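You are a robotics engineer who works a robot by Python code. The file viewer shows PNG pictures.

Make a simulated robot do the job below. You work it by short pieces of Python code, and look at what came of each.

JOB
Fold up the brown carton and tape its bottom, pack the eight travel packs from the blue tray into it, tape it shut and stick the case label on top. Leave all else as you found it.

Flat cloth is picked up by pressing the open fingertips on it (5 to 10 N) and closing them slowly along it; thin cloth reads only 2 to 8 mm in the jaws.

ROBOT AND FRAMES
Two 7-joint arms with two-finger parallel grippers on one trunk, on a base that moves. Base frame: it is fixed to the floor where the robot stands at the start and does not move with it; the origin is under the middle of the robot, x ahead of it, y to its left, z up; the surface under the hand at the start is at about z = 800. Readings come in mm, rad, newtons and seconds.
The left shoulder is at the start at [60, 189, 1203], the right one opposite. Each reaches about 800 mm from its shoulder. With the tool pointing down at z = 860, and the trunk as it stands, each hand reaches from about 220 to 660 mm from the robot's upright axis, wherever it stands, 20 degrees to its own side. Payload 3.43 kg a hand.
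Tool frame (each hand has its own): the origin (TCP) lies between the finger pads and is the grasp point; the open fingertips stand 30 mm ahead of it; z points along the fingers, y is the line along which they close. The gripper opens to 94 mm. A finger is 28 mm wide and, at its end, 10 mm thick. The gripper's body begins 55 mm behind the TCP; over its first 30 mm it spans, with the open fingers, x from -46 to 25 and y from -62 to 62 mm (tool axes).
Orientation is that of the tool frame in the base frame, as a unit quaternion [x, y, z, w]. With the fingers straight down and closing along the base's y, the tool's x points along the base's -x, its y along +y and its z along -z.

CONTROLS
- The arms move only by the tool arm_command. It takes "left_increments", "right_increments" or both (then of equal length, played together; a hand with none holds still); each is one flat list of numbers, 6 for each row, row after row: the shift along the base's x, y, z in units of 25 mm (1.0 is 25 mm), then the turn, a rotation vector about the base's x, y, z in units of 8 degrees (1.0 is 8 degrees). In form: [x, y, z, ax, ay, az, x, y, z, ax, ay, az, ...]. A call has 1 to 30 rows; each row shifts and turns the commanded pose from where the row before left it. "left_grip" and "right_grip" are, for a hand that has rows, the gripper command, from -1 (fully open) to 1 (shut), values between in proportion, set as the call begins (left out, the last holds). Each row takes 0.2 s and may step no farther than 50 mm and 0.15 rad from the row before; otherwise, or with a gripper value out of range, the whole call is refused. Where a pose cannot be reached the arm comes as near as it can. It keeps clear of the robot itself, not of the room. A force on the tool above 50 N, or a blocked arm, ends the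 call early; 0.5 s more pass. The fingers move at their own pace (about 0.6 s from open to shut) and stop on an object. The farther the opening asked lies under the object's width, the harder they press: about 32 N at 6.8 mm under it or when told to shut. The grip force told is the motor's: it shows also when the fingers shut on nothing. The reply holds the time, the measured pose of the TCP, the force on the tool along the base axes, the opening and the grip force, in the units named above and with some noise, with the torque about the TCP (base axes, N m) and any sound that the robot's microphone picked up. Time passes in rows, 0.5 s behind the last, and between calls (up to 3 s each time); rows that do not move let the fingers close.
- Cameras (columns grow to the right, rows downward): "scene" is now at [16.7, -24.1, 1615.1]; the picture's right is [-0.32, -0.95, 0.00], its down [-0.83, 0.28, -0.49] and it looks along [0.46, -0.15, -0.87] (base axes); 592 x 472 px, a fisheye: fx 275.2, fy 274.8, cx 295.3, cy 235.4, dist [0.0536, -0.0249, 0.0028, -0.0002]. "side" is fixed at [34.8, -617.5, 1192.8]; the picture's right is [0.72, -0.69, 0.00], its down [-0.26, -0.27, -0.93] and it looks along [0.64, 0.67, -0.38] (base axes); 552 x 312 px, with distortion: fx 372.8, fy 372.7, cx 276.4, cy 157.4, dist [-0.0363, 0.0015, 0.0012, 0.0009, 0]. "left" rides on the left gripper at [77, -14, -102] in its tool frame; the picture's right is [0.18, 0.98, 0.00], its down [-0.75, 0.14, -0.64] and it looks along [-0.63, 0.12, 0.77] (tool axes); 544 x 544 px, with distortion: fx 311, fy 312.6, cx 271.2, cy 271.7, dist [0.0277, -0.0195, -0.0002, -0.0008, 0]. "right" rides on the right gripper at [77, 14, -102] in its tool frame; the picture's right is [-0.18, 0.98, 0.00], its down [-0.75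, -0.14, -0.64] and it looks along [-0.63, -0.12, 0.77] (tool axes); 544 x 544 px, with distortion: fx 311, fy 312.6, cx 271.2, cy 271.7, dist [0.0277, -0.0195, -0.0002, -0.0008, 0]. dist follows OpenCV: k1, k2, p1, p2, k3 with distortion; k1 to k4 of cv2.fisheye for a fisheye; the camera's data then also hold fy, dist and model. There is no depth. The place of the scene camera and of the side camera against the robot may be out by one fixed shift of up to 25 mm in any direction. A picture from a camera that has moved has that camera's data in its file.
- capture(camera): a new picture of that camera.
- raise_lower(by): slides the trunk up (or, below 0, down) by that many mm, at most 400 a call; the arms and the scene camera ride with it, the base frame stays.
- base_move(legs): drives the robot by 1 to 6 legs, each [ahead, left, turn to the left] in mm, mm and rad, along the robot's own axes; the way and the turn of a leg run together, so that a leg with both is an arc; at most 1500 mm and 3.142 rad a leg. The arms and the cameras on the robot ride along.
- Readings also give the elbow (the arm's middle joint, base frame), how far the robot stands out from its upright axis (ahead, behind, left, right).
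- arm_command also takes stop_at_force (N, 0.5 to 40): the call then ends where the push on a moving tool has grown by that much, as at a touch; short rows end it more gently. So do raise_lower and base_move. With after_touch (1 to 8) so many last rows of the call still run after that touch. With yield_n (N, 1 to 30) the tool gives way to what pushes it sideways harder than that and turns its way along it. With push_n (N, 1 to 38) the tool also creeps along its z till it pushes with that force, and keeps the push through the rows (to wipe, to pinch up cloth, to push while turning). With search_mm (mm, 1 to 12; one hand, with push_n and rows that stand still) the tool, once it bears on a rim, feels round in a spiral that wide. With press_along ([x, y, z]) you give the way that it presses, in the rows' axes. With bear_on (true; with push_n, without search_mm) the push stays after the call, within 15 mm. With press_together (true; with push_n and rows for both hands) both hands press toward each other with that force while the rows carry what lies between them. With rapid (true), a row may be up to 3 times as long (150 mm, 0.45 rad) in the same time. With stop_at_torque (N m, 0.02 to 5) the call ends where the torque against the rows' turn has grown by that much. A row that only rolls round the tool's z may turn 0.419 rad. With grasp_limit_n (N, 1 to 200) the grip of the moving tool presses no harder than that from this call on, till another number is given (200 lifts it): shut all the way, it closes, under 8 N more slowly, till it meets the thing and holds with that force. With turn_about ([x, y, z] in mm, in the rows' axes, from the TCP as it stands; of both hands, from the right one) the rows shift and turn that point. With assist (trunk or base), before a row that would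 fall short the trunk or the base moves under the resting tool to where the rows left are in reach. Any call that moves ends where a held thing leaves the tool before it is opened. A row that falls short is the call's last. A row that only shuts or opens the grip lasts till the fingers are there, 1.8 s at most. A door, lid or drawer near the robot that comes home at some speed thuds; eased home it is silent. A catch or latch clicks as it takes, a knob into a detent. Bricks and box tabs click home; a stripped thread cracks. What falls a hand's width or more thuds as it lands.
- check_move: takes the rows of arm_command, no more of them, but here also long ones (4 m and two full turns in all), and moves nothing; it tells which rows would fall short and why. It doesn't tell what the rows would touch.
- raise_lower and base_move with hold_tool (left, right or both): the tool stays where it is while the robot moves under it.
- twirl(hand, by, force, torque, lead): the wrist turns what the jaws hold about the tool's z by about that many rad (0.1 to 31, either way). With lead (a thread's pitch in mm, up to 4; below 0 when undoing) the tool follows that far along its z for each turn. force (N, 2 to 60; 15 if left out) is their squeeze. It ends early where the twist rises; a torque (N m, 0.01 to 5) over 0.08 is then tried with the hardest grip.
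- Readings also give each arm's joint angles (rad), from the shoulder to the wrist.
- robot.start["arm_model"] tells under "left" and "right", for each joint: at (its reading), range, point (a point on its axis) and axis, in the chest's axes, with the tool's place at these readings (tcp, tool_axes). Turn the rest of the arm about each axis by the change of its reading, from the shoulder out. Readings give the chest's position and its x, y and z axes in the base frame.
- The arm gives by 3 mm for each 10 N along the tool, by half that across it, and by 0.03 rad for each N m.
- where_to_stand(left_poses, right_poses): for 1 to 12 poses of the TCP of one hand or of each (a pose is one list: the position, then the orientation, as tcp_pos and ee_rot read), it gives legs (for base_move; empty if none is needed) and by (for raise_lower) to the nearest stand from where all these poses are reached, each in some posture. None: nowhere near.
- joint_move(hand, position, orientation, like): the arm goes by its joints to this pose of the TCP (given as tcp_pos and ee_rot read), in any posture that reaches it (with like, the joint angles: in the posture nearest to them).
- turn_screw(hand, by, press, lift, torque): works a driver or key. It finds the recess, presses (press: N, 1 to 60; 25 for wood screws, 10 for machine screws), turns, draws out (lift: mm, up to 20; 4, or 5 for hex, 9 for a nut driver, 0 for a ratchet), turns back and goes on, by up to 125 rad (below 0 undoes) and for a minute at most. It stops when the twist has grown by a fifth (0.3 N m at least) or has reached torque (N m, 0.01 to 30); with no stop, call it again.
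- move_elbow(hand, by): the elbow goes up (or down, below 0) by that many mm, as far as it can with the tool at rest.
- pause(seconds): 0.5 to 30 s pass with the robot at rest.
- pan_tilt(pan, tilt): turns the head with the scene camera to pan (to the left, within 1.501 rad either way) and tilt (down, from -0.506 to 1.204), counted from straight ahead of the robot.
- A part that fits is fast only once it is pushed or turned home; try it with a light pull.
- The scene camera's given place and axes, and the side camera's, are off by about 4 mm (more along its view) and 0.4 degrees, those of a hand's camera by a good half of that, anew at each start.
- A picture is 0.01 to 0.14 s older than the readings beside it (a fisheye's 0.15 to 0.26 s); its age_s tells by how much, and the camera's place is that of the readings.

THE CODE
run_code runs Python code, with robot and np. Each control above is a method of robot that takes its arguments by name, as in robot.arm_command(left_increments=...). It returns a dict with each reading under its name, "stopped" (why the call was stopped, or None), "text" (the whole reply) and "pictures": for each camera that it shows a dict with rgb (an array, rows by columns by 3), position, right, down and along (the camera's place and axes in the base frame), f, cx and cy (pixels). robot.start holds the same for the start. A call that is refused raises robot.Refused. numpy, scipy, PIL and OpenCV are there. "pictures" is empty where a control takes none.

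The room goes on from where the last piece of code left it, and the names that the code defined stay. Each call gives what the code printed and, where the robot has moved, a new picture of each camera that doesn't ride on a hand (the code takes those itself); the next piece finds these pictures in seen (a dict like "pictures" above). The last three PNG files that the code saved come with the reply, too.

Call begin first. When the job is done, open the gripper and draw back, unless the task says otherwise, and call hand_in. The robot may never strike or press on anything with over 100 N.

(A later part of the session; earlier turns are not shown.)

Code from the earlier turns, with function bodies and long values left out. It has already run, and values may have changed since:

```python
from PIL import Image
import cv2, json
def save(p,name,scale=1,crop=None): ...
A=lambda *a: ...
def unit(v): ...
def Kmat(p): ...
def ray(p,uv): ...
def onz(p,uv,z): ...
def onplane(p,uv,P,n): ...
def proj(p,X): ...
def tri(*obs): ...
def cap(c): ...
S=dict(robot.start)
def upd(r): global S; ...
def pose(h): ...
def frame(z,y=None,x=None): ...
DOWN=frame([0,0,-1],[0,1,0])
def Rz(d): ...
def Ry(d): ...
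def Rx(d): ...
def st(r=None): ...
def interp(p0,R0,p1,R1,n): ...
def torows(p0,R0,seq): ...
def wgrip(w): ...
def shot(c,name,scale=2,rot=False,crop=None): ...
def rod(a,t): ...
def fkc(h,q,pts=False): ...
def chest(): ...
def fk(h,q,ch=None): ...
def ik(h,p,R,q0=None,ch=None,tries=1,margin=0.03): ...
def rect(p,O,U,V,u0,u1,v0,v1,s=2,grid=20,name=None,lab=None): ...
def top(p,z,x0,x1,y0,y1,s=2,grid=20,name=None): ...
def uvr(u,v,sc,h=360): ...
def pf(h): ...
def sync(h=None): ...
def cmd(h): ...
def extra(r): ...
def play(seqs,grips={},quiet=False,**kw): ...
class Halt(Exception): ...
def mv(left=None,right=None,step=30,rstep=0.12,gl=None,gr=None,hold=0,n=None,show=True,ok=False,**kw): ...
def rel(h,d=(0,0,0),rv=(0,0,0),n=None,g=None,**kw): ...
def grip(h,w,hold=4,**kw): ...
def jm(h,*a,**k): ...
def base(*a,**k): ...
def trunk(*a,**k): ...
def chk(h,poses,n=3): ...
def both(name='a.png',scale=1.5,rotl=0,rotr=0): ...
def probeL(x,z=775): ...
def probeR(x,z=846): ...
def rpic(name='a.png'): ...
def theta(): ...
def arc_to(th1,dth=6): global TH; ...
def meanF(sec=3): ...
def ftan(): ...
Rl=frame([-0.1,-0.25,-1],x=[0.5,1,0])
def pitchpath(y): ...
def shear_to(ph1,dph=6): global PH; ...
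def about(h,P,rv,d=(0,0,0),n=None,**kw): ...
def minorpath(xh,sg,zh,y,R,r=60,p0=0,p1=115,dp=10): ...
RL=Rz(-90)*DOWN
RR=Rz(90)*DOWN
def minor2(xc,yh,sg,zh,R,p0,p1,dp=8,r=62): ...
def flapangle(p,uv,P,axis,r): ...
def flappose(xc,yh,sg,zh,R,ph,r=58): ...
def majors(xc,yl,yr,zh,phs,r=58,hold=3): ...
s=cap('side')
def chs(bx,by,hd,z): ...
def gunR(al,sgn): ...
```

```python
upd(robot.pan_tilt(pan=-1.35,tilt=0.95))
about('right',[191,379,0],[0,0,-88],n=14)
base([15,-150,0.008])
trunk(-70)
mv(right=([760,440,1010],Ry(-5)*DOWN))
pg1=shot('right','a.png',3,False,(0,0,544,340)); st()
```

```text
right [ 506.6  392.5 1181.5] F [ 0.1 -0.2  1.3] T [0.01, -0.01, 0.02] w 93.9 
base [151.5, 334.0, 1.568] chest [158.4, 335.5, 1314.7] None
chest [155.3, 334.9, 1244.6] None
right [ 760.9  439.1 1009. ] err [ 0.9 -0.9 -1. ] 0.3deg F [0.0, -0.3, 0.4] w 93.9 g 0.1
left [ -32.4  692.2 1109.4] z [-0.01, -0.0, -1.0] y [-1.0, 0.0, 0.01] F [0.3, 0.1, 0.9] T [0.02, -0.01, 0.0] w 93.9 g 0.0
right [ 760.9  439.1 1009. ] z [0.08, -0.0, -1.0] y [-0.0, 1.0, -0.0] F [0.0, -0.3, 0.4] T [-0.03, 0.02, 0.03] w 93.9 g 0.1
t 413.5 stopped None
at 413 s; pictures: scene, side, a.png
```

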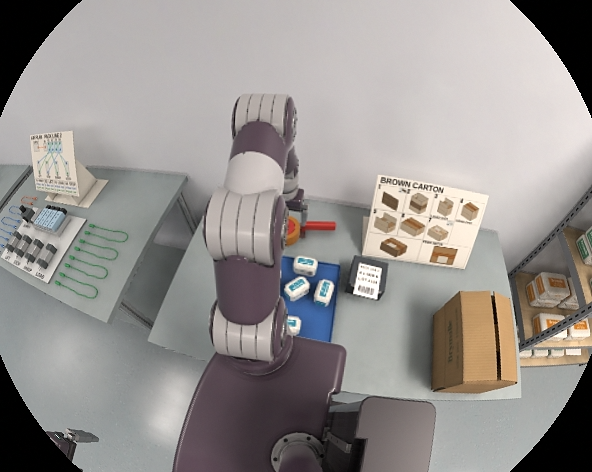

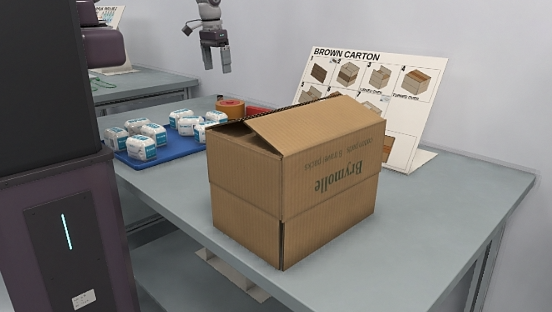

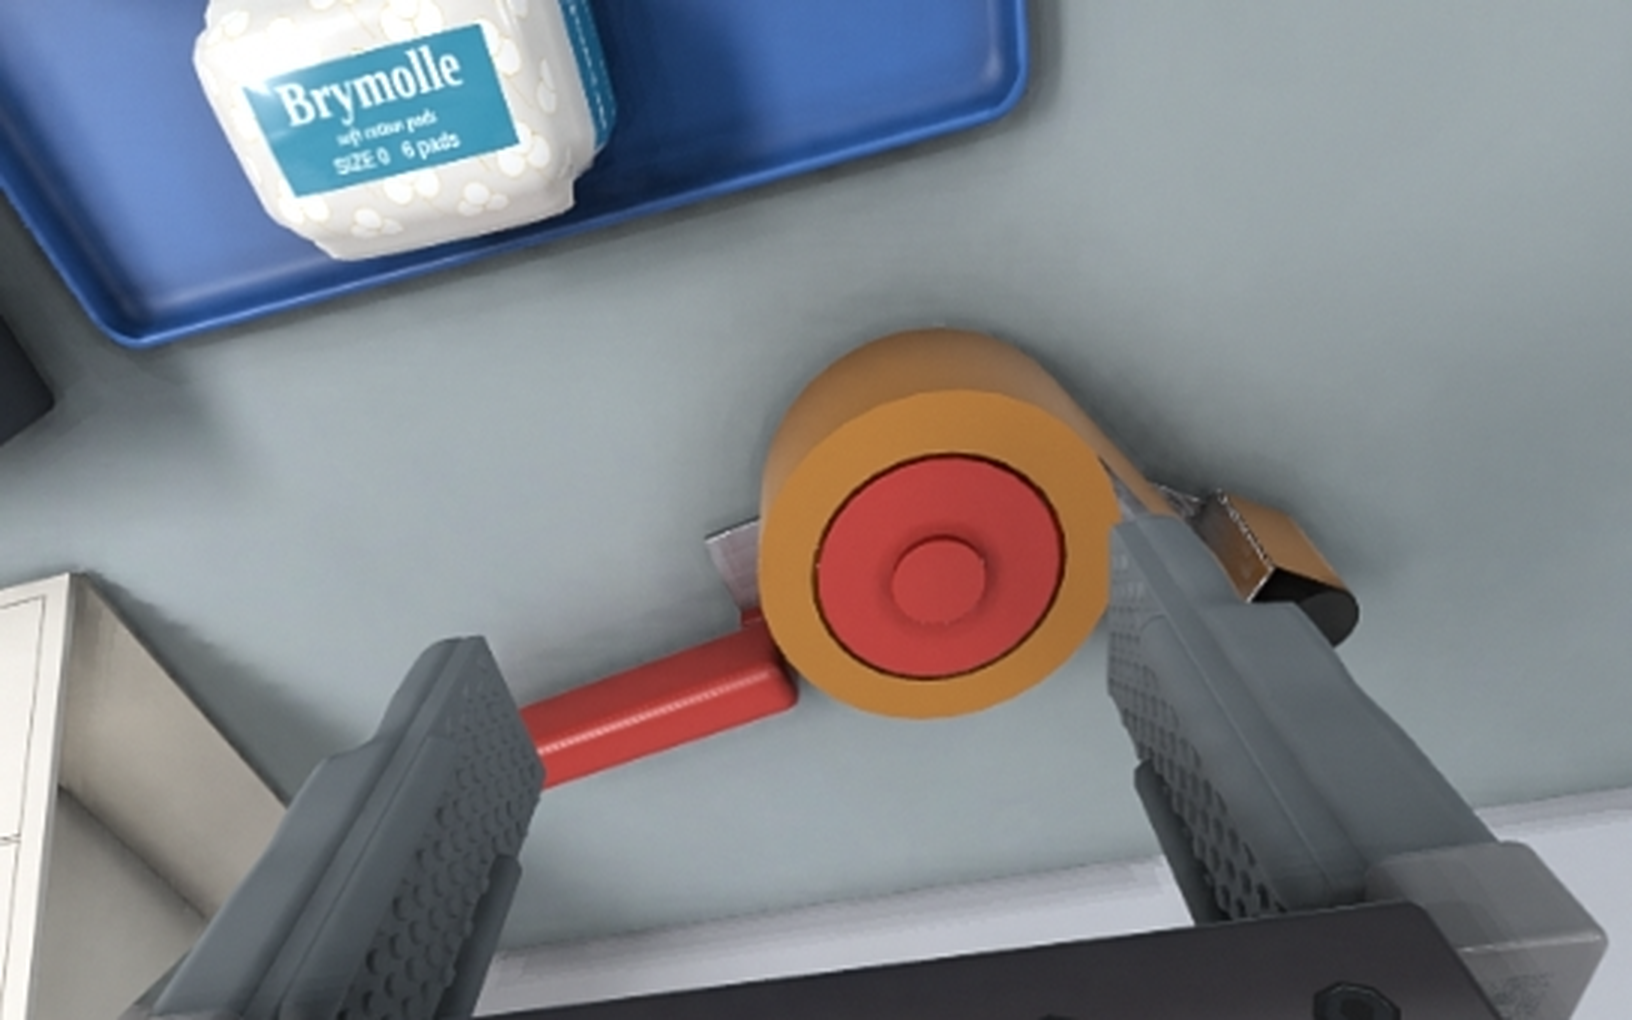

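```python
mv(right=([835,535,940],RL))
pg2=shot('right','a.png',3,False,(0,0,544,340))
mv(right=([845,420,960],RL))
pg3=cap('right')
i1=top(pg2,855,740,920,400,620,4,10); i2=top(pg3,843,740,920,270,490,4,10)
Image.fromarray(np.hstack([i1,i2])).save('b.png')
```

```text
right [835.6 534.7 940.4] err [ 0.6 -0.3  0.4] 0.3deg F [0.3, 0.8, -0.8] w 93.9 g 0.0
right [844.6 420.8 960. ] err [-0.4  0.8  0. ] 0.3deg F [0.2, 0.3, 0.1] w 93.9 g 0.0
at 419 s; pictures: scene, side, a.png, b.png
```

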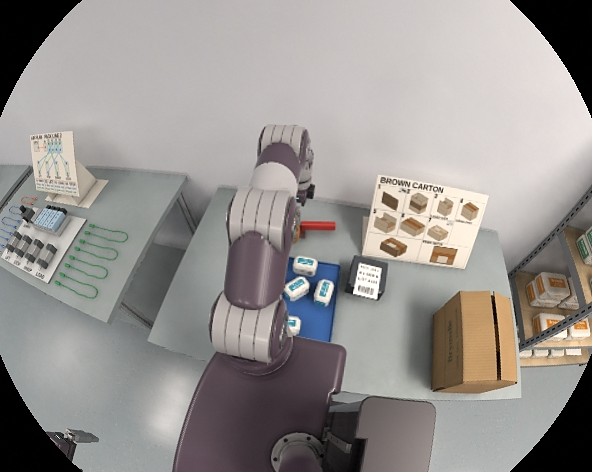

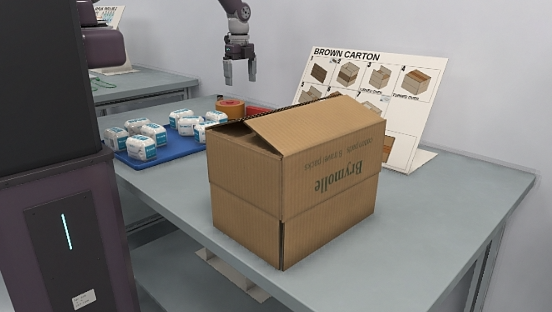

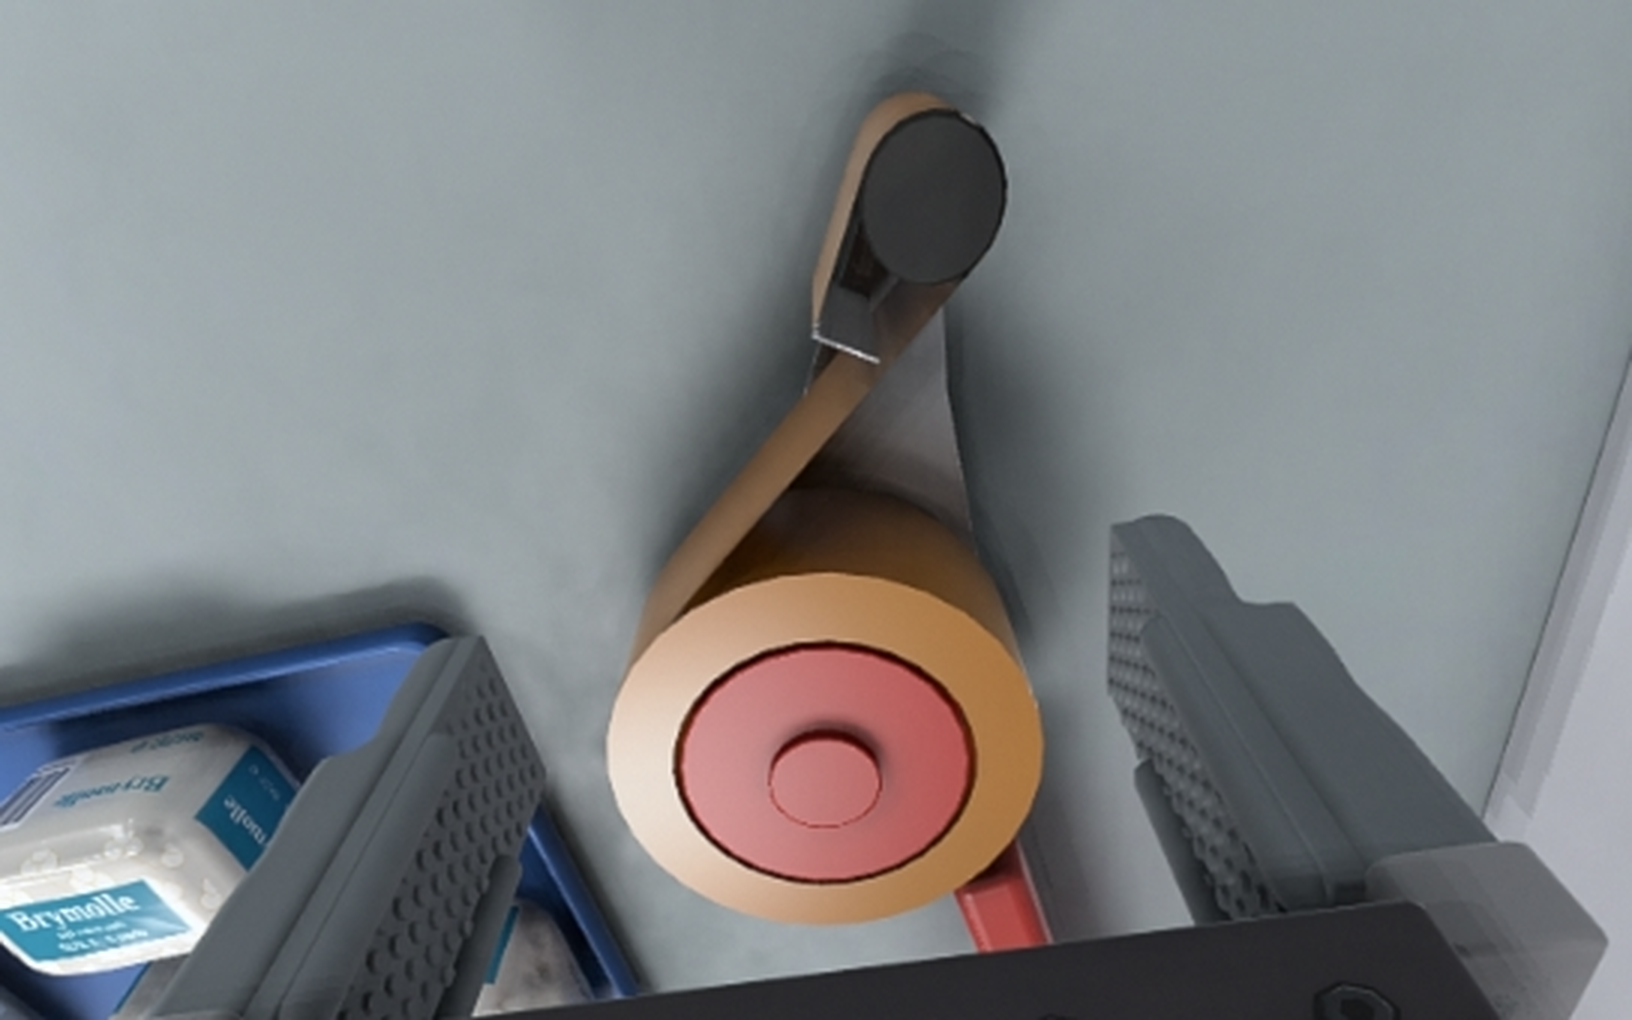

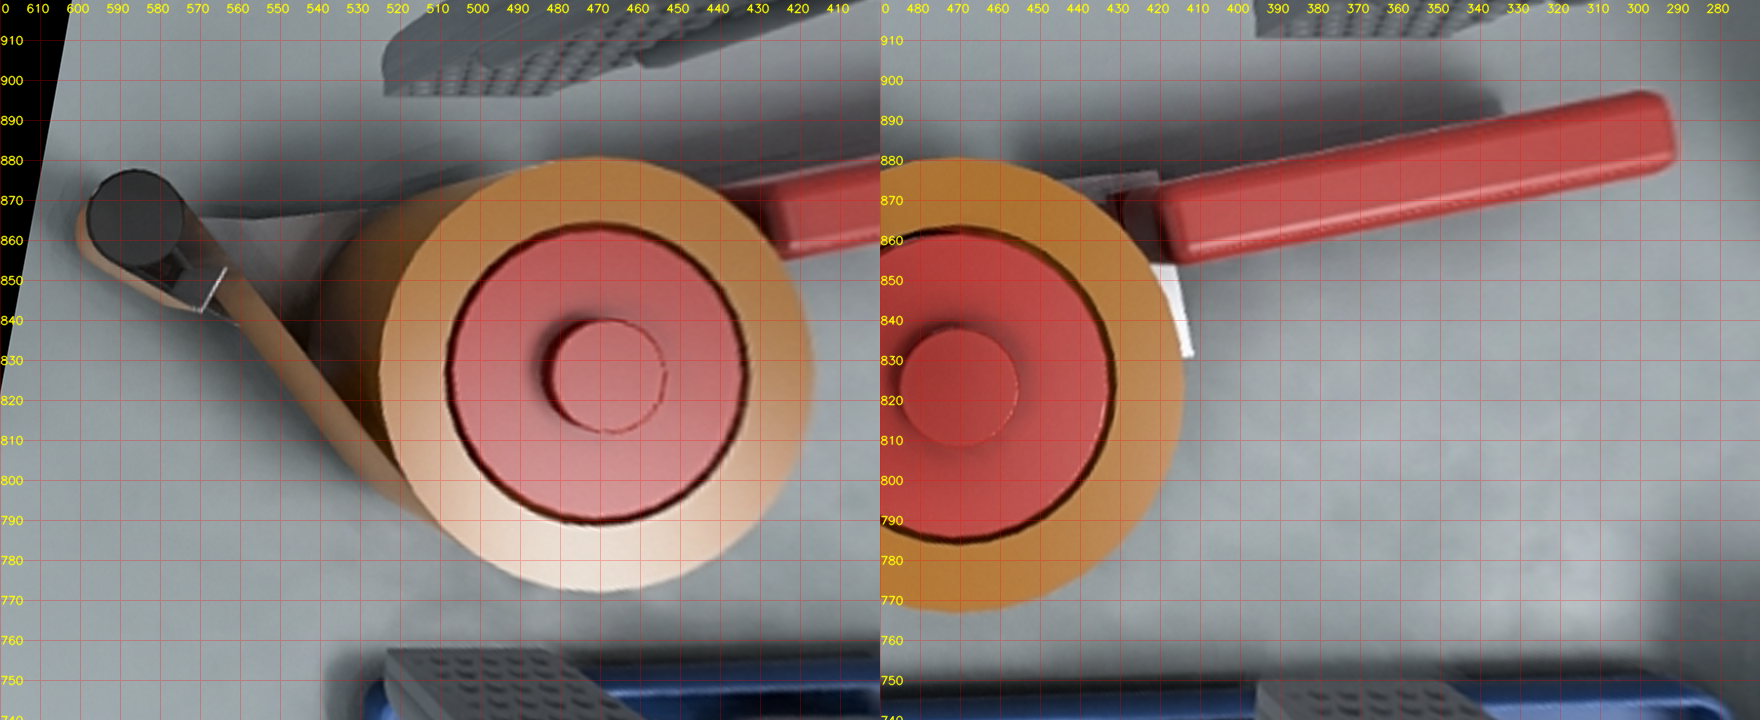

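```python
RG=Rz(10.5)*RL; PG=A(868.6,392.4,835.5)
mv(right=(PG+A(0,0,70),RG),gr=wgrip(46),hold=1)
pg4=shot('right','a.png',2,False,(0,0,544,340))
r=mv(right=(PG,RG),step=8,stop_at_force=5)
pg5=shot('right','b.png',2,False,(0,0,544,340))
```

```text
right [868.9 393.1 904.4] err [ 0.3  0.7 -1.1] 0.5deg F [0.3, 0.5, 0.5] w 46.4 g 0.2
right [870.  392.2 836. ] err [ 1.4 -0.2  0.5] 0.5deg F [0.8, -0.2, -0.8] w 46.4 g 0.0
at 423 s; pictures: scene, side, a.png, b.png
```

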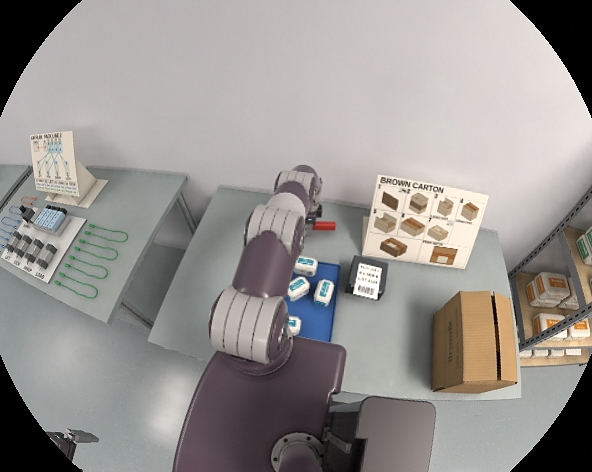

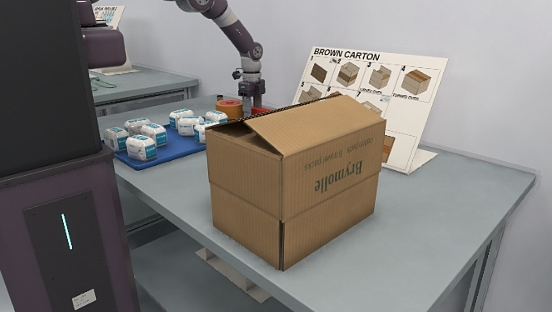

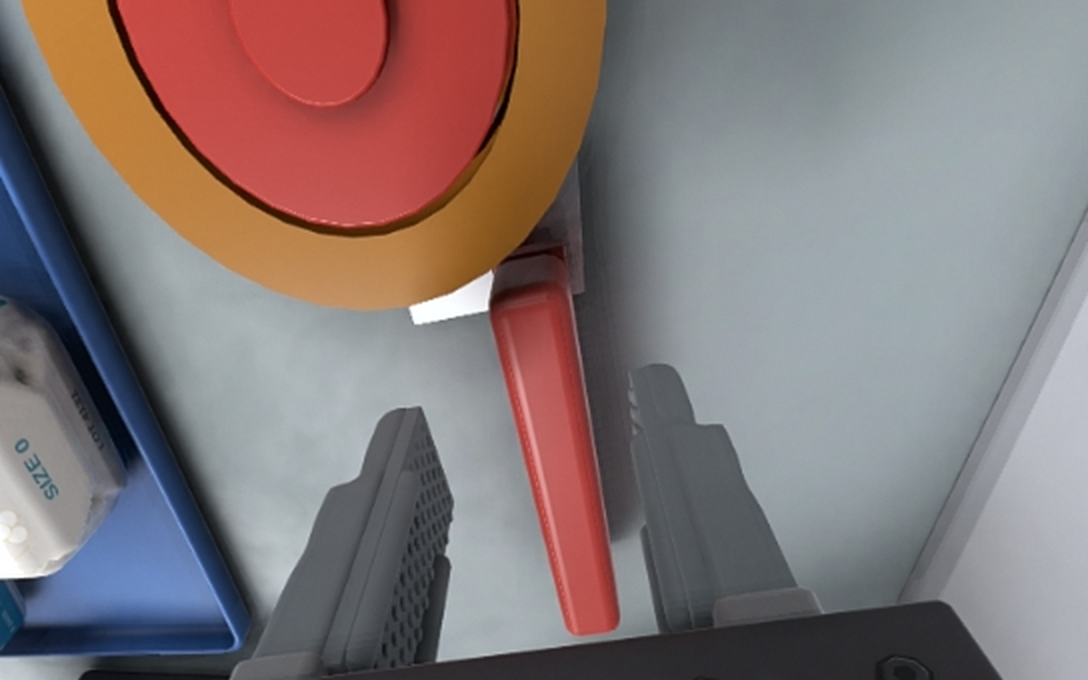

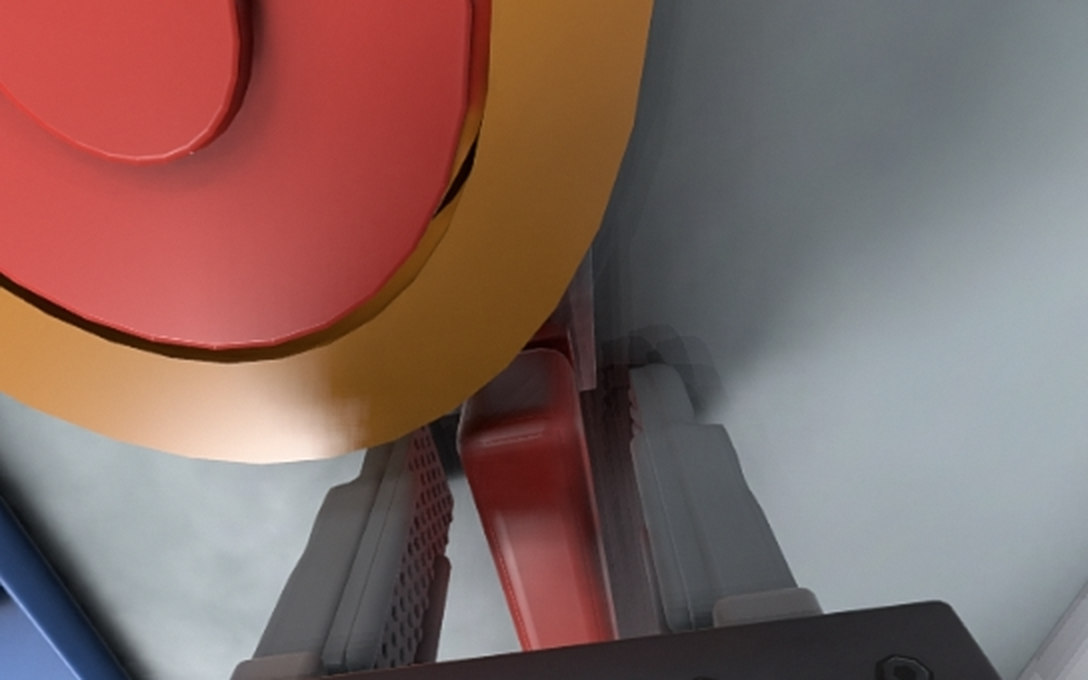

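```python
F0=meanF(2)[1]
rel('right',g=1,hold=6,grasp_limit_n=200)
GUNHOME=pose('right'); print(GUNHOME[0],GUNHOME[1].as_quat().round(4).tolist())
pk0=cap('right')
rel('right',(0,0,15),step=5,hold=2); rel('right',(0,0,60),step=15)
print(F0,meanF(3)[1],S['right_torque'])
pk1=cap('right')
Image.fromarray(np.hstack([pk0['rgb'][:340],pk1['rgb'][:340]])).resize((1632,510)).save('a.png')
```

```text
right [870.  392.1 835.9] err [ 1.4 -0.3  0.4] 0.3deg F [0.5, 1.0, 1.1] w 26.3 g 32.3
[870.  392.1 835.9] [0.6374, 0.7705, -0.001, -0.001]
right [868.6 393.2 850.2] err [ 0.   0.8 -0.3] 0.4deg F [0.2, 0.0, -4.3] w 26.3 g 31.6
right [870.3 391.6 911.5] err [ 1.7 -0.8  1. ] 0.4deg F [0.6, 0.4, -4.1] w 26.3 g 31.9
[-0.2 -0.3 -0.6] [-0.9 -0.2 -5.1] [-0.25, -0.12, 0.02]
at 433 s; pictures: scene, side, a.png
```

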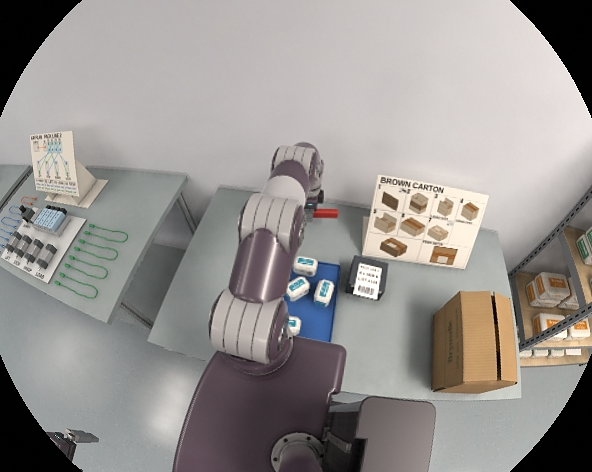

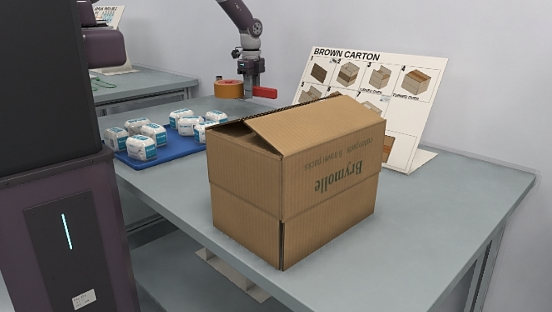

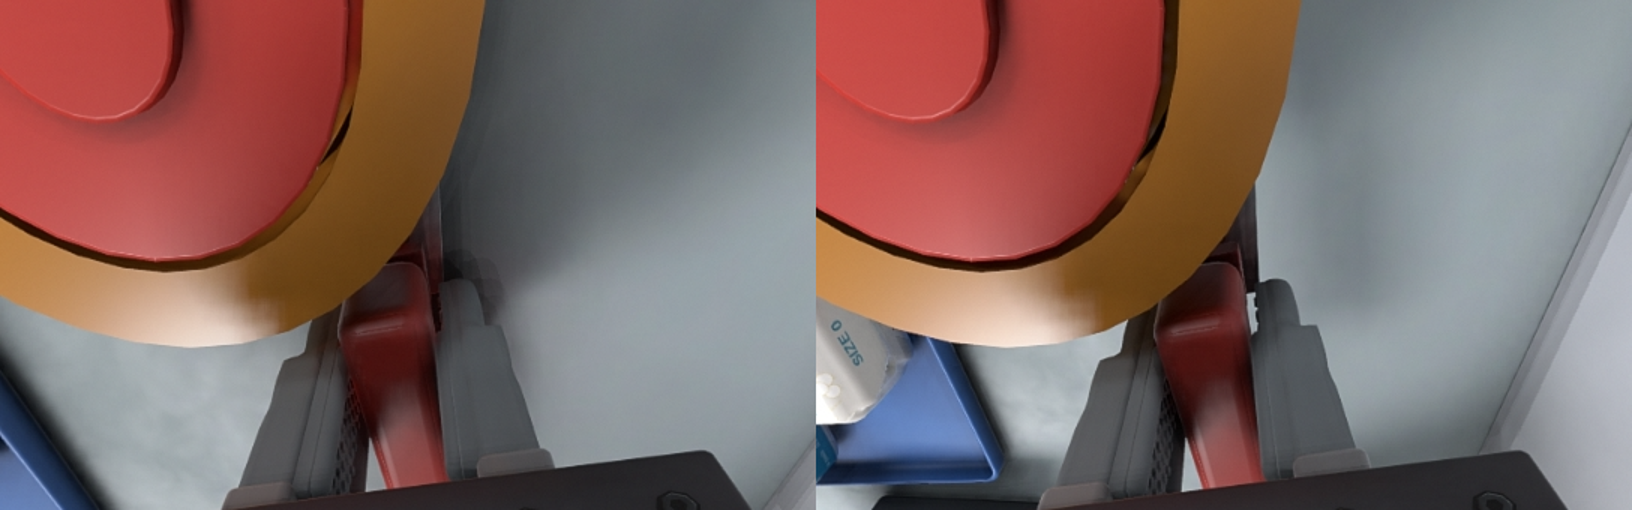

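```python
mv(right=([760,392,1040],RG))
trunk(70)
base([0,170,0])
p,R=cmd('right'); c=A(S['chest position'])
mv(right=([c[0]+189+370,c[1]+58,1150],None))
about('right',[c[0]+189,c[1]+58,0],[0,0,85],n=14)
upd(robot.pan_tilt(pan=0,tilt=1.0))
base([0,0,-np.pi/2],[-200,-480,0])
st(); print(S['right_joint angles'])
```

```text
right [ 760.5  393.8 1039.4] err [ 0.5  1.8 -0.6] 0.4deg F [-0.7, -0.2, -4.4] w 26.3 g 31.8
chest [158.2, 334.5, 1313.7] None
base [-13.4, 331.6, 1.57] chest [-15.8, 335.1, 1314.2] None
right [ 544.9  391.3 1149.7] err [ 1.7 -1.8 -0.3] 0.1deg F [-0.1, -0.1, -4.2] w 26.3 g 31.2
right [ 204.9  757.7 1147.2] F [-0.3  0.1 -4.8] T [0.12, -0.3, -0.01] w 26.3 
base [-220.0, -144.1, -0.0] chest [-215.9, -146.5, 1313.9] None
left [ 139.    44.4 1179.3] z [-0.0, 0.01, -1.0] y [-0.0, 1.0, 0.01] F [0.3, 0.2, -0.4] T [-0.05, 0.01, 0.01] w 93.9 g 0.1
right [ 205.2 -364.7 1146. ] z [0.0, 0.0, -1.0] y [0.99, 0.1, 0.0] F [0.4, 0.1, -4.3] T [-0.29, -0.13, 0.0] w 26.3 g 31.5
t 451.8 stopped None
[0.089, 0.291, 0.471, 1.778, 0.007, 0.597, 1.377]
at 452 s; pictures: scene, side
```

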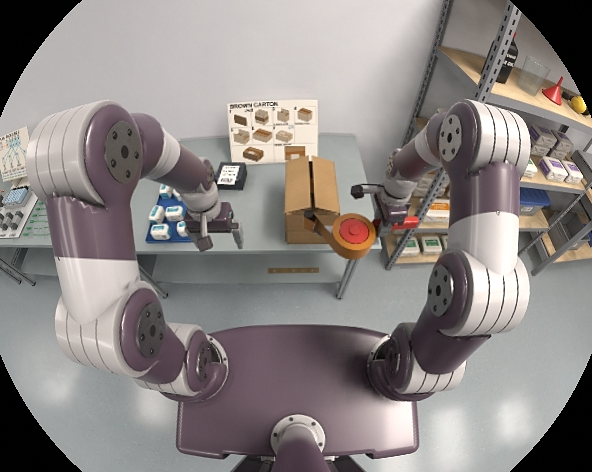

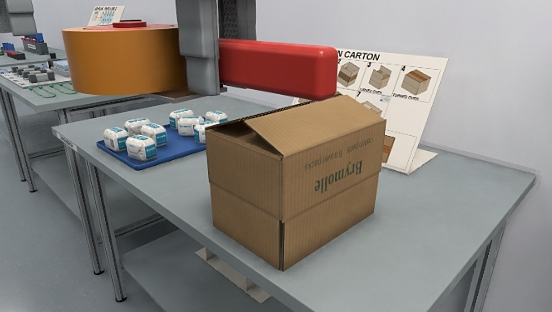

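```python
ROL=A(191.5,32,7)
def gunpose(x,y,z,al):
    a=np.radians(al); R=frame([0,1,0],x=[np.cos(a),0,-np.sin(a)]); return A(x,y,z)-R.apply(ROL),R
def roller(h='right'):
    p,R=pose(h); return p+R.apply(ROL)
def holdpose(C,hd,pit):
    a,b=np.radians([hd,pit]); z=A(np.cos(a)*np.cos(b),np.sin(a)*np.cos(b),-np.sin(b)); R=frame(z,y=[-np.sin(a),np.cos(a),0])
    return A(C)-30*z+A(0,0,14*np.cos(b)),R
def ikf(h,p,R,ch,seeds):
    return min((ik(h,p,R,q0=s,ch=ch) for s in seeds),key=lambda t:t[0]+0.01)
SR=[[0.2,0.9,0.4,1.3,-1.7,-1.6,0],[0.7,0.6,0.9,2.0,-2.2,-1.3,-1.2],[0.1,1.3,0.2,0.8,-1.6,-1.6,1.2]]
SL=[[-0.2,0.7,0.5,1.6,1.5,0.7,-1],[-0.2,0.7,0.5,1.6,-1.5,-0.7,1.5],[-0.2,0.7,0.5,1.6,1.5,-0.7,-1.5],[-0.2,0.7,0.5,1.6,-1.5,0.7,1.5]]
def survey(top_,bx,by,zc,pts):
    ch=chs(bx,by,0,zc); print('base',bx,by,zc)
    for x,dz,al in pts:
        p,R=gunpose(x,-192,top_+dz,al); e,q=ikf('right',p,R,ch,SR); print('  ',x,dz,al,p,round(e,1),np.round(q,2).tolist())
    for C,hd,pit in[([405,-192,top_],-55,45),([470,-130,top_],-90,50)]:
        p,R=holdpose(C,hd,pit)
        print('   L',[(round(e,1),np.round(q,2).tolist()) for e,q in sorted((ik('left',p,R,q0=s,ch=ch) for s in SL),key=lambda t:t[0])[:3]])
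survey(993,110,-160,1260,[(640,-43,108),(626,0,105),(614,12,55),(480,12,50)])
survey(993,-60,-160,1260,[(480,12,50),(350,12,45),(337,-58,25),(331,-58,68)])
```

```text
base 110 -160 1260
   640 -43 108 [ 729.6 -199.  1122.2] 0.0 [0.1, 1.5, 0.06, 0.59, -1.62, -1.65, 1.31]
   626 0 105 [ 706.5 -199.  1169.7] 0.0 [0.1, 1.18, 0.21, 0.86, -1.64, -1.65, 1.15]
   614 12 55 [ 530.4 -199.  1180.2] 0.0 [0.15, 0.59, 0.56, 1.67, -1.71, -1.62, -0.29]
   480 12 50 [ 381.4 -199.  1172.3] 0.0 [0.25, 0.4, 0.71, 2.15, -1.82, -1.54, -0.82]
   L [(np.float64(0.0), [-0.54, 0.49, 0.67, 2.37, -0.33, -1.14, -0.17]), (np.float64(0.0), [-0.54, 0.2, 1.0, 2.17, -0.35, -1.0, -0.11]), (np.float64(0.0), [-0.54, -0.18, 1.4, 1.94, -0.42, -0.79, -0.0])]
   L [(np.float64(0.0), [-0.02, 0.34, 0.84, 1.76, -1.79, -0.72, 0.32]), (np.float64(0.0), [-0.02, 0.37, 0.79, 1.79, -1.77, -0.72, 0.3]), (np.float64(0.0), [-0.02, 0.33, 0.85, 1.75, 1.35, 0.72, -2.82])]
base -60 -160 1260
   480 12 50 [ 381.4 -199.  1172.3] 0.0 [0.14, 0.66, 0.54, 1.58, -1.7, -1.62, -0.33]
   350 12 45 [ 237.2 -199.  1163. ] 0.0 [0.23, 0.45, 0.71, 2.05, -1.8, -1.56, -0.85]
   337 -58 25 [ 177.  -199.  1044.9] 0.0 [0.3, 0.79, 0.98, 1.78, -1.85, -1.45, -1.52]
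   331 -58 68 [ 288.9 -199.  1124.5] 0.0 [0.19, 0.63, 0.69, 1.81, -1.76, -1.57, -0.37]
   L [(np.float64(0.0), [-0.26, 0.31, 1.02, 1.52, -0.97, -0.58, 0.35]), (np.float64(0.0), [-0.26, 0.2, 1.19, 1.38, -1.06, -0.55, 0.45]), (np.float64(0.0), [-0.26, 0.15, 1.29, 1.3, 2.03, 0.53, -2.62])]
   L [(np.float64(0.0), [-0.02, 0.88, 0.36, 1.27, -2.18, -0.9, 0.86]), (np.float64(0.0), [-0.02, 0.85, 0.44, 1.21, 0.96, 0.91, -2.27]), (np.float64(0.0), [-0.02, 0.9, 0.31, 1.3, 0.97, 0.89, -2.29])]
at 452 s; pictures: none, as the robot has not moved
```

```python
mv(left=([100,150,1180],DOWN))
mv(right=([170,-340,1220],None))
p,R=gunpose(270,-293,1080,45); e,q=ikf('right',p,R,None,SR); print(p,e,q)
jm('right',p,R,q); st()
pk2=cap('right')
Rl=frame([0.15,-1,0],x=[0,0,1]); 
pl_=A(215,-70,1075); print(sorted((round(e,1),np.round(q,2).tolist()) for e,q in (ik('left',pl_,Rl,q0=s) for s in SL+[[0,0.7,0.5,1.6,-1.5,-1.4,2.5],[0,0.7,0.5,1.6,-1.5,-1.4,-2.5]])))
Image.fromarray(np.hstack([pk1['rgb'][:340],pk2['rgb'][:340]])).save('a.png')
```

```text
left [ 101.3  150.8 1179. ] err [ 1.3  0.8 -1. ] 0.3deg F [-1.5, 0.3, -0.6] w 93.9 g 0.1
right [ 168.1 -335.9 1221.9] err [-1.9  4.1  1.9] 0.0deg F [-0.1, 0.2, -4.8] w 26.3 g 31.9
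[ 157.2 -300.  1238. ] 0.000481912897851742 [ 0.5  0.6  0.6  1.7 -2.  -1.7 -0.5]
Traceback (most recent call last):
  File "code59", line 5, in <module>
    jm('right',p,R,q); st()
    ~~^^^^^^^^^^^^^^^
  File "code14", line 60, in jm
    r=_jm(h,*a,**k); sync(h); return r
  File "code9", line 4, in jm
    r=upd(robot.joint_move(hand=h,position=[float(x) for x in p],orientation=[float(x) for x in R.as_quat()],**kw))
          ~~~~~~~~~~~~~~~~^^^^^^^^^^^^^^^^^^^^^^^^^^^^^^^^^^^^^^^^^^^^^^^^^^^^^^^^^^^^^^^^^^^^^^^^^^^^^^^^^^^^^^^^
Refused: it found no way there; nothing moved
at 455 s; pictures: scene, side
```

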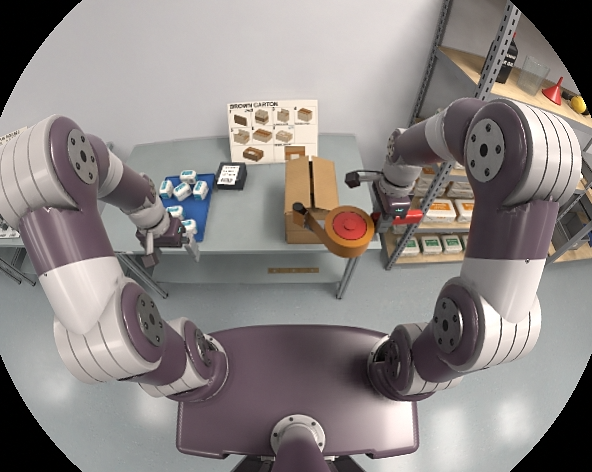

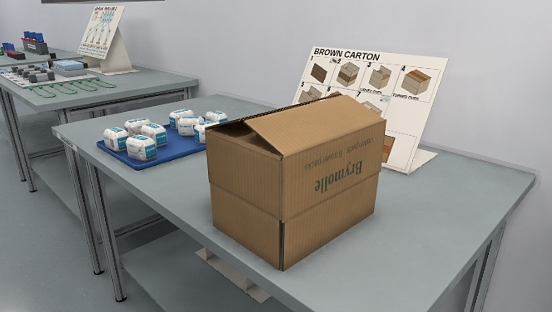

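```python
def path(h,poses,step=30,rstep=0.11):
    p0,R0=cmd(h); seq=[]
    for p,R in poses:
        p=A(p); n=max(int(np.ceil(np.linalg.norm(p-p0)/step)),int(np.ceil((R*R0.inv()).magnitude()/rstep)),1)
        seq+=interp(p0,R0,p,R,n); p0,R0=p,R
    return seq
def go(h,poses,g=None,step=30,rstep=0.11,hold=0,**kw):
    seq=path(h,poses,step,rstep); seq+=[seq[-1]]*hold
    r=play({h:seq},{} if g is None else {h:g},**kw); pf(h); print('  q',S[h+'_joint angles'])
    if r['bad'] and 'stop_at_force' not in kw: raise Halt('ended early')
    return r
ys=S['chest position'][1]-189.3
R1=Ry(-90)*RL; R2=Rx(-135)*R1; R3=Rz(90)*R2
print((R3*gunpose(0,0,0,45)[1].inv()).magnitude())
P=[([170,ys,1220],RL),([215,ys,1230],Ry(-45)*RL),([290,ys,1260],R1),([290,ys,1260],R2),([190,-250,1250],R3)]
print(chk('right',P,5))
go('right',P[:3]); go('right',P[3:])
pk2=cap('right')
Image.fromarray(np.hstack([pk1['rgb'][:340],pk2['rgb'][:340]])).save('a.png'); print(roller())
```

```text
3.2487068343022356e-16
every row is in reach
right [ 289.2 -334.6 1259.3] F [ 0.5 -0.6 -4.5] T [-0.32, 0.02, 0.03] w 26.3 
  q [0.012, 0.12, 0.948, 1.962, -0.014, -1.454, 1.578]
right [ 188.4 -250.8 1251.5] F [-0.6  0.  -2.8] T [-0.04, 0.28, -0.02] w 26.3 
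  q [0.342, 0.422, 0.766, 1.545, -1.887, -1.702, -0.4]
[ 300.7 -243.9 1093.1]
at 467 s; pictures: scene, side, a.png
```

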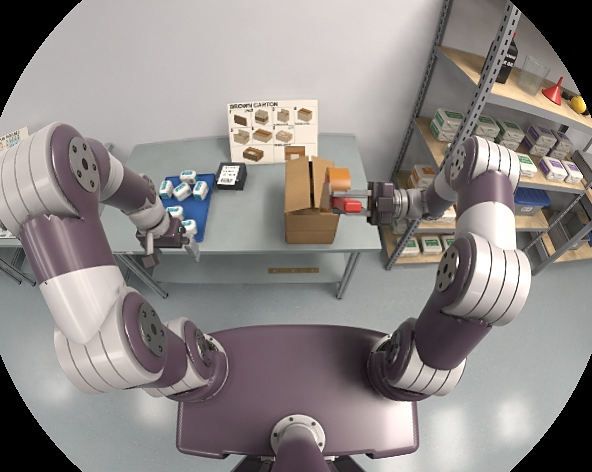

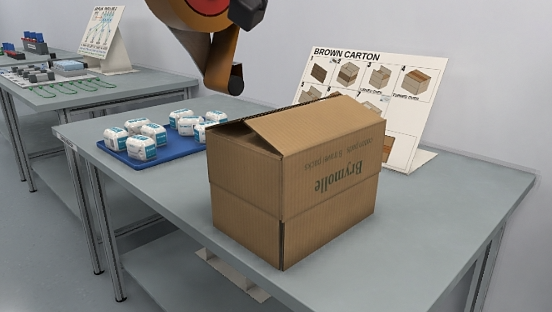

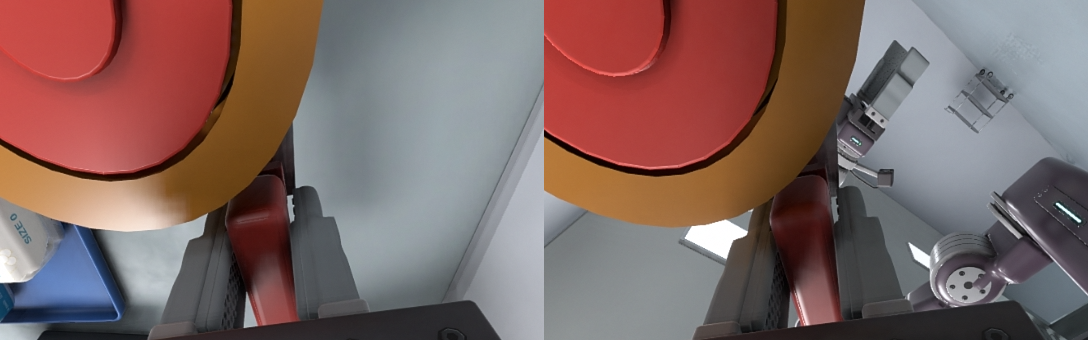

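```python
pH,RH=holdpose([405,-192,993],-63,45)
p=A(190,-60,1090); e,q=ik('left',p,RH,q0=[-0.2,0.4,0.9,1.7,-1.0,-0.7,0.3]); print(e,q)
jm('left',p,RH,q)
def mark(p,pts,name,scale=3,rot=180,crop=(0,0,544,340)):
    im=Image.fromarray(p['rgb']).crop(crop); im=np.array(im.resize((int(im.width*scale),int(im.height*scale)),Image.LANCZOS))
    for X in pts:
        u=(proj(p,X)[0]+.5-A(crop[:2]))*scale; cv2.circle(im,(int(u[0]),int(u[1])),2,(0,255,0),-1)
    Image.fromarray(im).rotate(rot,expand=True).save(name)
def gunpts():
    p,R=pose('right'); pts=[]
    for z in(-18,32):
        for t in np.arange(0,360,45): pts.append(p+R.apply(A(191.5+12*np.cos(np.radians(t)),32+12*np.sin(np.radians(t)),z)))
        pts.append(p+R.apply(A(179.4,6.5,z)))
    return pts
pa=cap('left'); mark(pa,gunpts(),'a.png')
```

```text
0.00035322051852192094 [ 0.1  0.3  0.9  1.8 -1.3 -0.7  0.2]
jm left [ 189.5  -61.2 1090.1] err [-0.5 -1.2  0.1] 0.5 [0.082, 0.335, 0.784, 1.887, -1.314, -0.738, 0.176] None
at 469 s; pictures: scene, side, a.png
```

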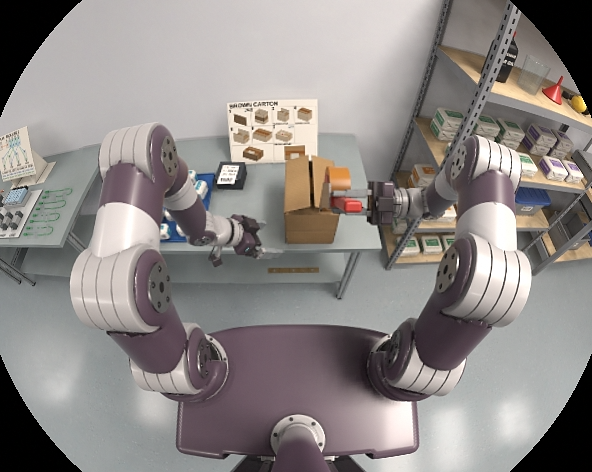

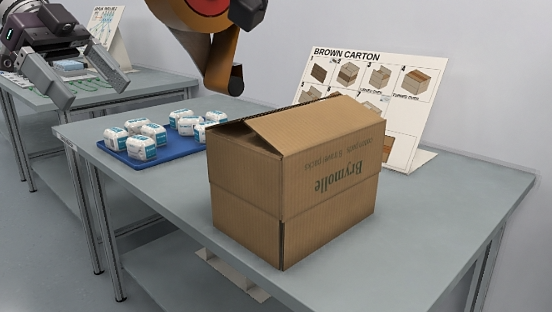

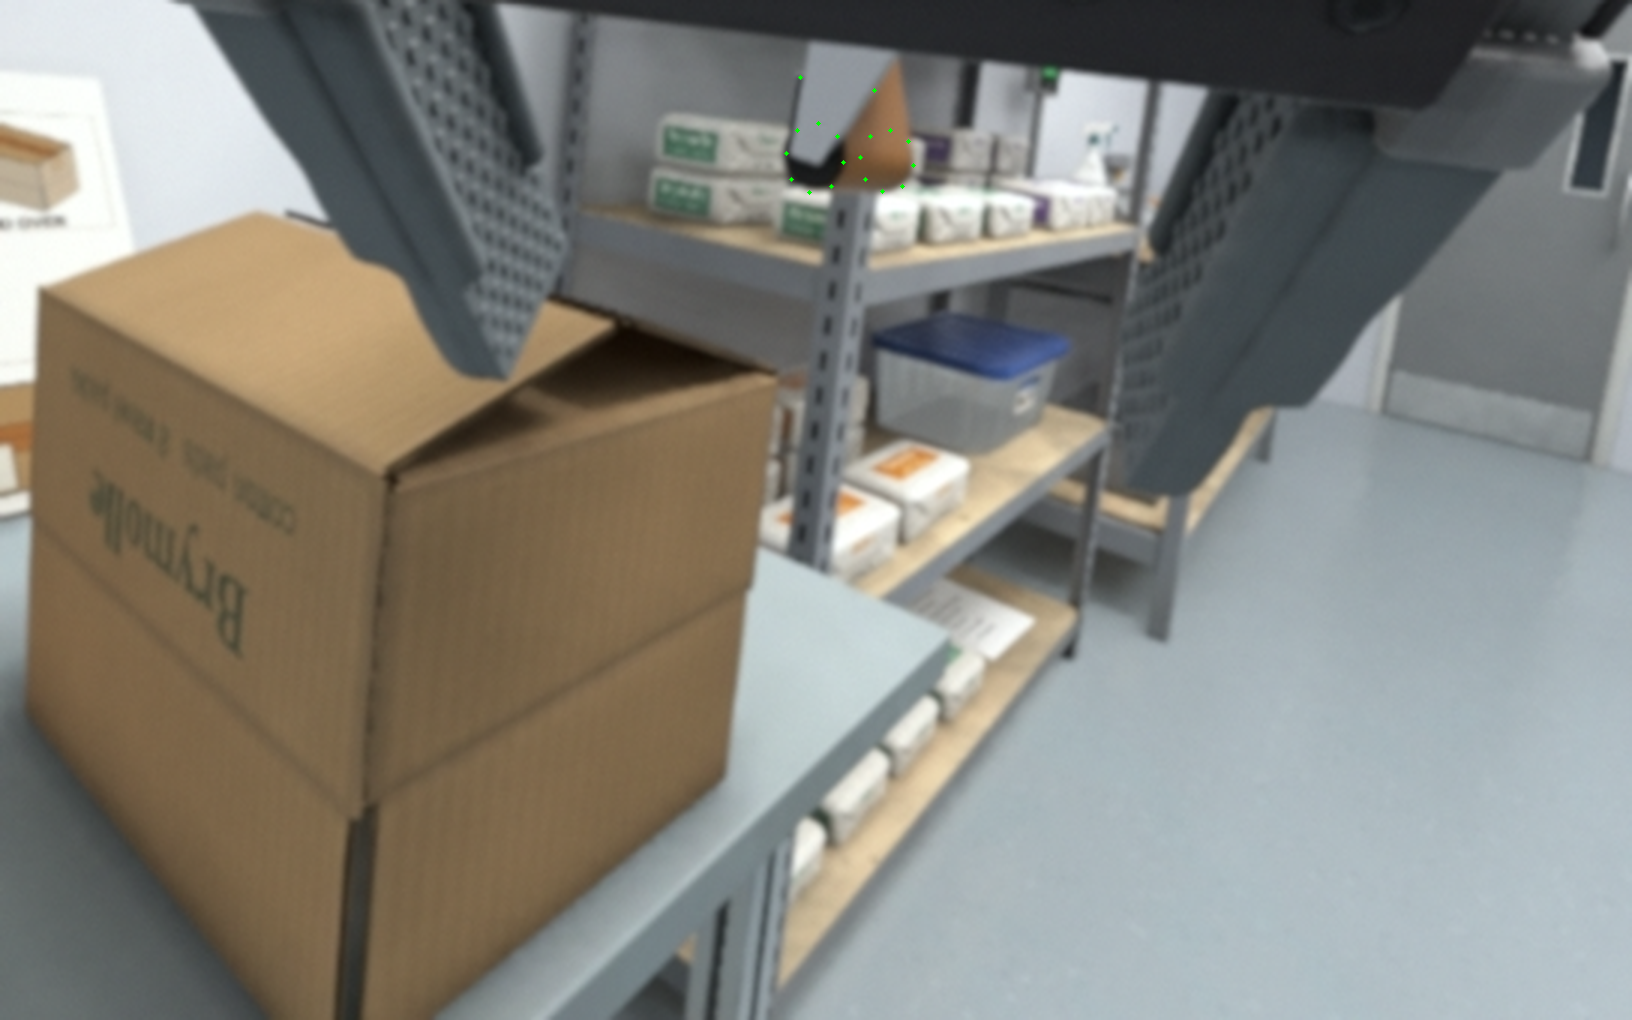

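```python
rel('left',(-20,0,50)); rel('right',(0,0,30))
base([305,-16,0])
trunk(-35)
go('right',[gunpose(660,-192,1080,70),gunpose(665,-192,1030,100)])
mv(left=(pH+A(0,0,60),RH))
mv(left=(pH+A(0,0,6),RH),step=8,hold=2)
for i in range(10):
    rel('left',(0,0,-1.5),hold=3,show=False); pf('left')
    if S['left_contact_force'][2]>17: break
pa=cap('left'); mark(pa,gunpts(),'a.png',2)
```

```text
left [ 170.2  -58.9 1139.8] err [ 0.7  2.3 -0.3] 0.4deg F [-0.3, 0.7, -0.8] w 93.9 g 0.0
right [ 188.4 -247.4 1282.1] err [-1.6  2.6  2.1] 0.2deg F [0.4, 0.2, -3.3] w 26.3 g 32.1
base [79.3, -157.5, 0.003] chest [79.9, -158.9, 1311.4] None
chest [82.5, -159.9, 1277.1] None
right [ 732.5 -198.7 1214.3] F [-0.6 -0.7 -4.3] T [-0.03, 0.04, -0.03] w 26.3 
  q [0.103, 1.613, -0.145, 0.361, -1.595, -1.665, 1.473]
left [ 397.  -171.3 1082. ] err [ 1.6  1.8 -2.1] 0.3deg F [0.0, -0.1, 0.5] w 93.9 g 0.0
left [ 395.  -172.5 1032. ] err [-0.4  0.6  1.9] 0.2deg F [1.2, 0.0, 5.0] w 93.9 g 0.4
left [ 396.3 -173.7 1030.3] F [ 0.3 -1.7  5. ] T [-0.05, -0.08, -0.06] w 93.7 
left [ 395.7 -172.3 1028.9] F [-0.8 -0.3  6.1] T [0.0, -0.01, 0.04] w 93.4 
left [ 395.9 -173.8 1025.9] F [-1.3 -0.5  5.2] T [-0.09, -0.03, -0.04] w 93.2 
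left [ 396.3 -173.5 1024.7] F [-1.6 -1.2  5.8] T [-0.07, -0.03, -0.08] w 93.2 
left [ 396.2 -173.3 1024.2] F [-0.5 -1.1  8.5] T [-0.15, -0.02, -0.11] w 93.2 
left [ 395.8 -173.2 1023. ] F [ 0.1  0.1 12.9] T [-0.13, -0.02, -0.02] w 93.7 
left [ 395.8 -173.  1022.9] F [ 0.  -0.8 15.8] T [-0.22, -0.05, 0.01] w 93.8 
left [ 395.8 -173.2 1022.9] F [-1.3  0.7 19.7] T [-0.23, -0.05, 0.02] w 93.8
at 487 s; pictures: scene, side, a.png
```

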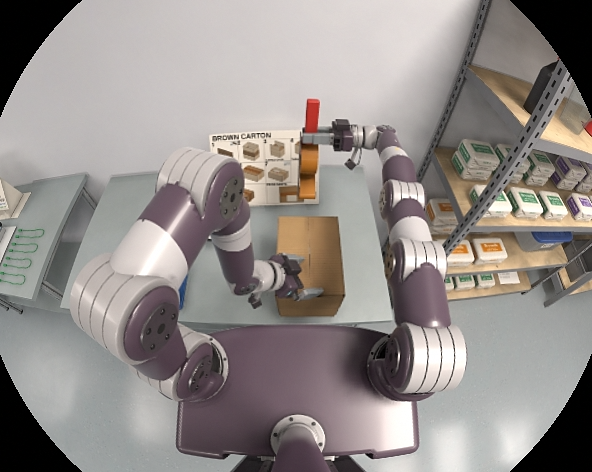

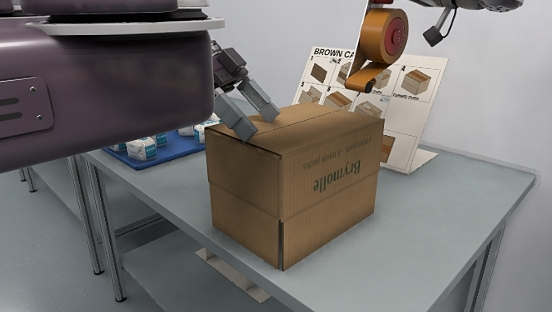

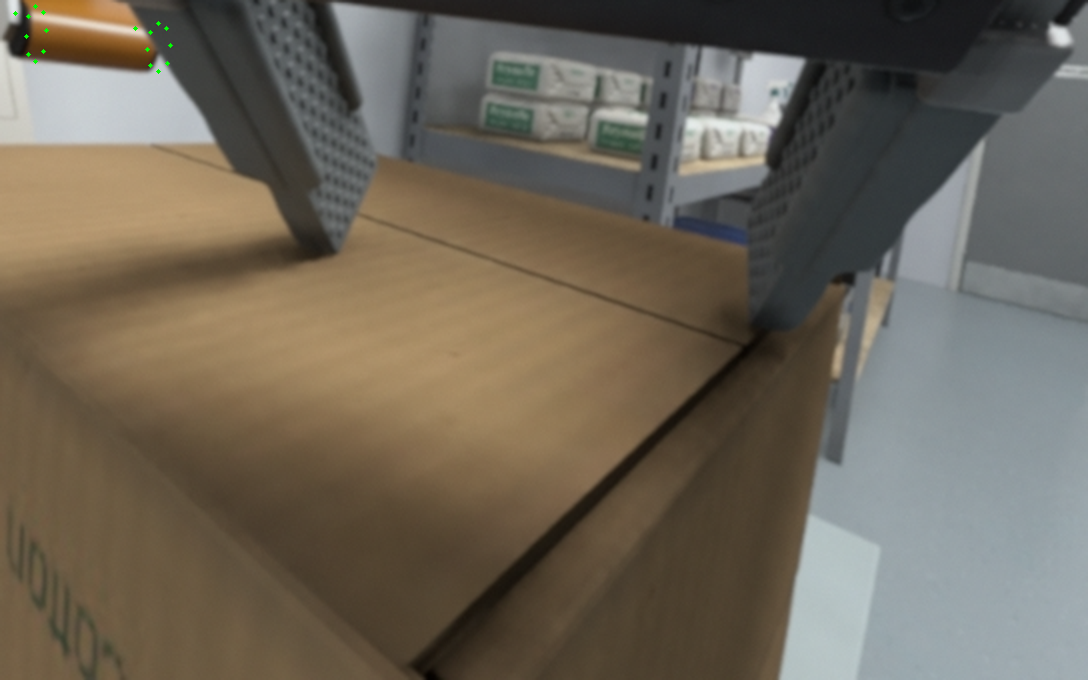

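```python
def uvf(u,v,sc,h=340): return (543.5-(u+.5)/sc, h-.5-(v+.5)/sc)
print(onz(pa,uvf(153,145,2),992.5),onz(pa,uvf(748,346,2),992.5),onz(pa,uvf(360,215,2),992.5),onz(pa,uvf(415,662,2),992.5))
sc=cap('scene'); top(sc,993,330,680,-320,-60,3,20,'a.png'); print(roller())
```

```text
[ 599.6 -188.1  992.5] [ 355.9 -193.3  992.5] [ 472.2 -190.3  992.5] [ 355.7 -101.9  992.5]
[ 668.2 -192.4 1030.7]
at 487 s; pictures: a.png
```

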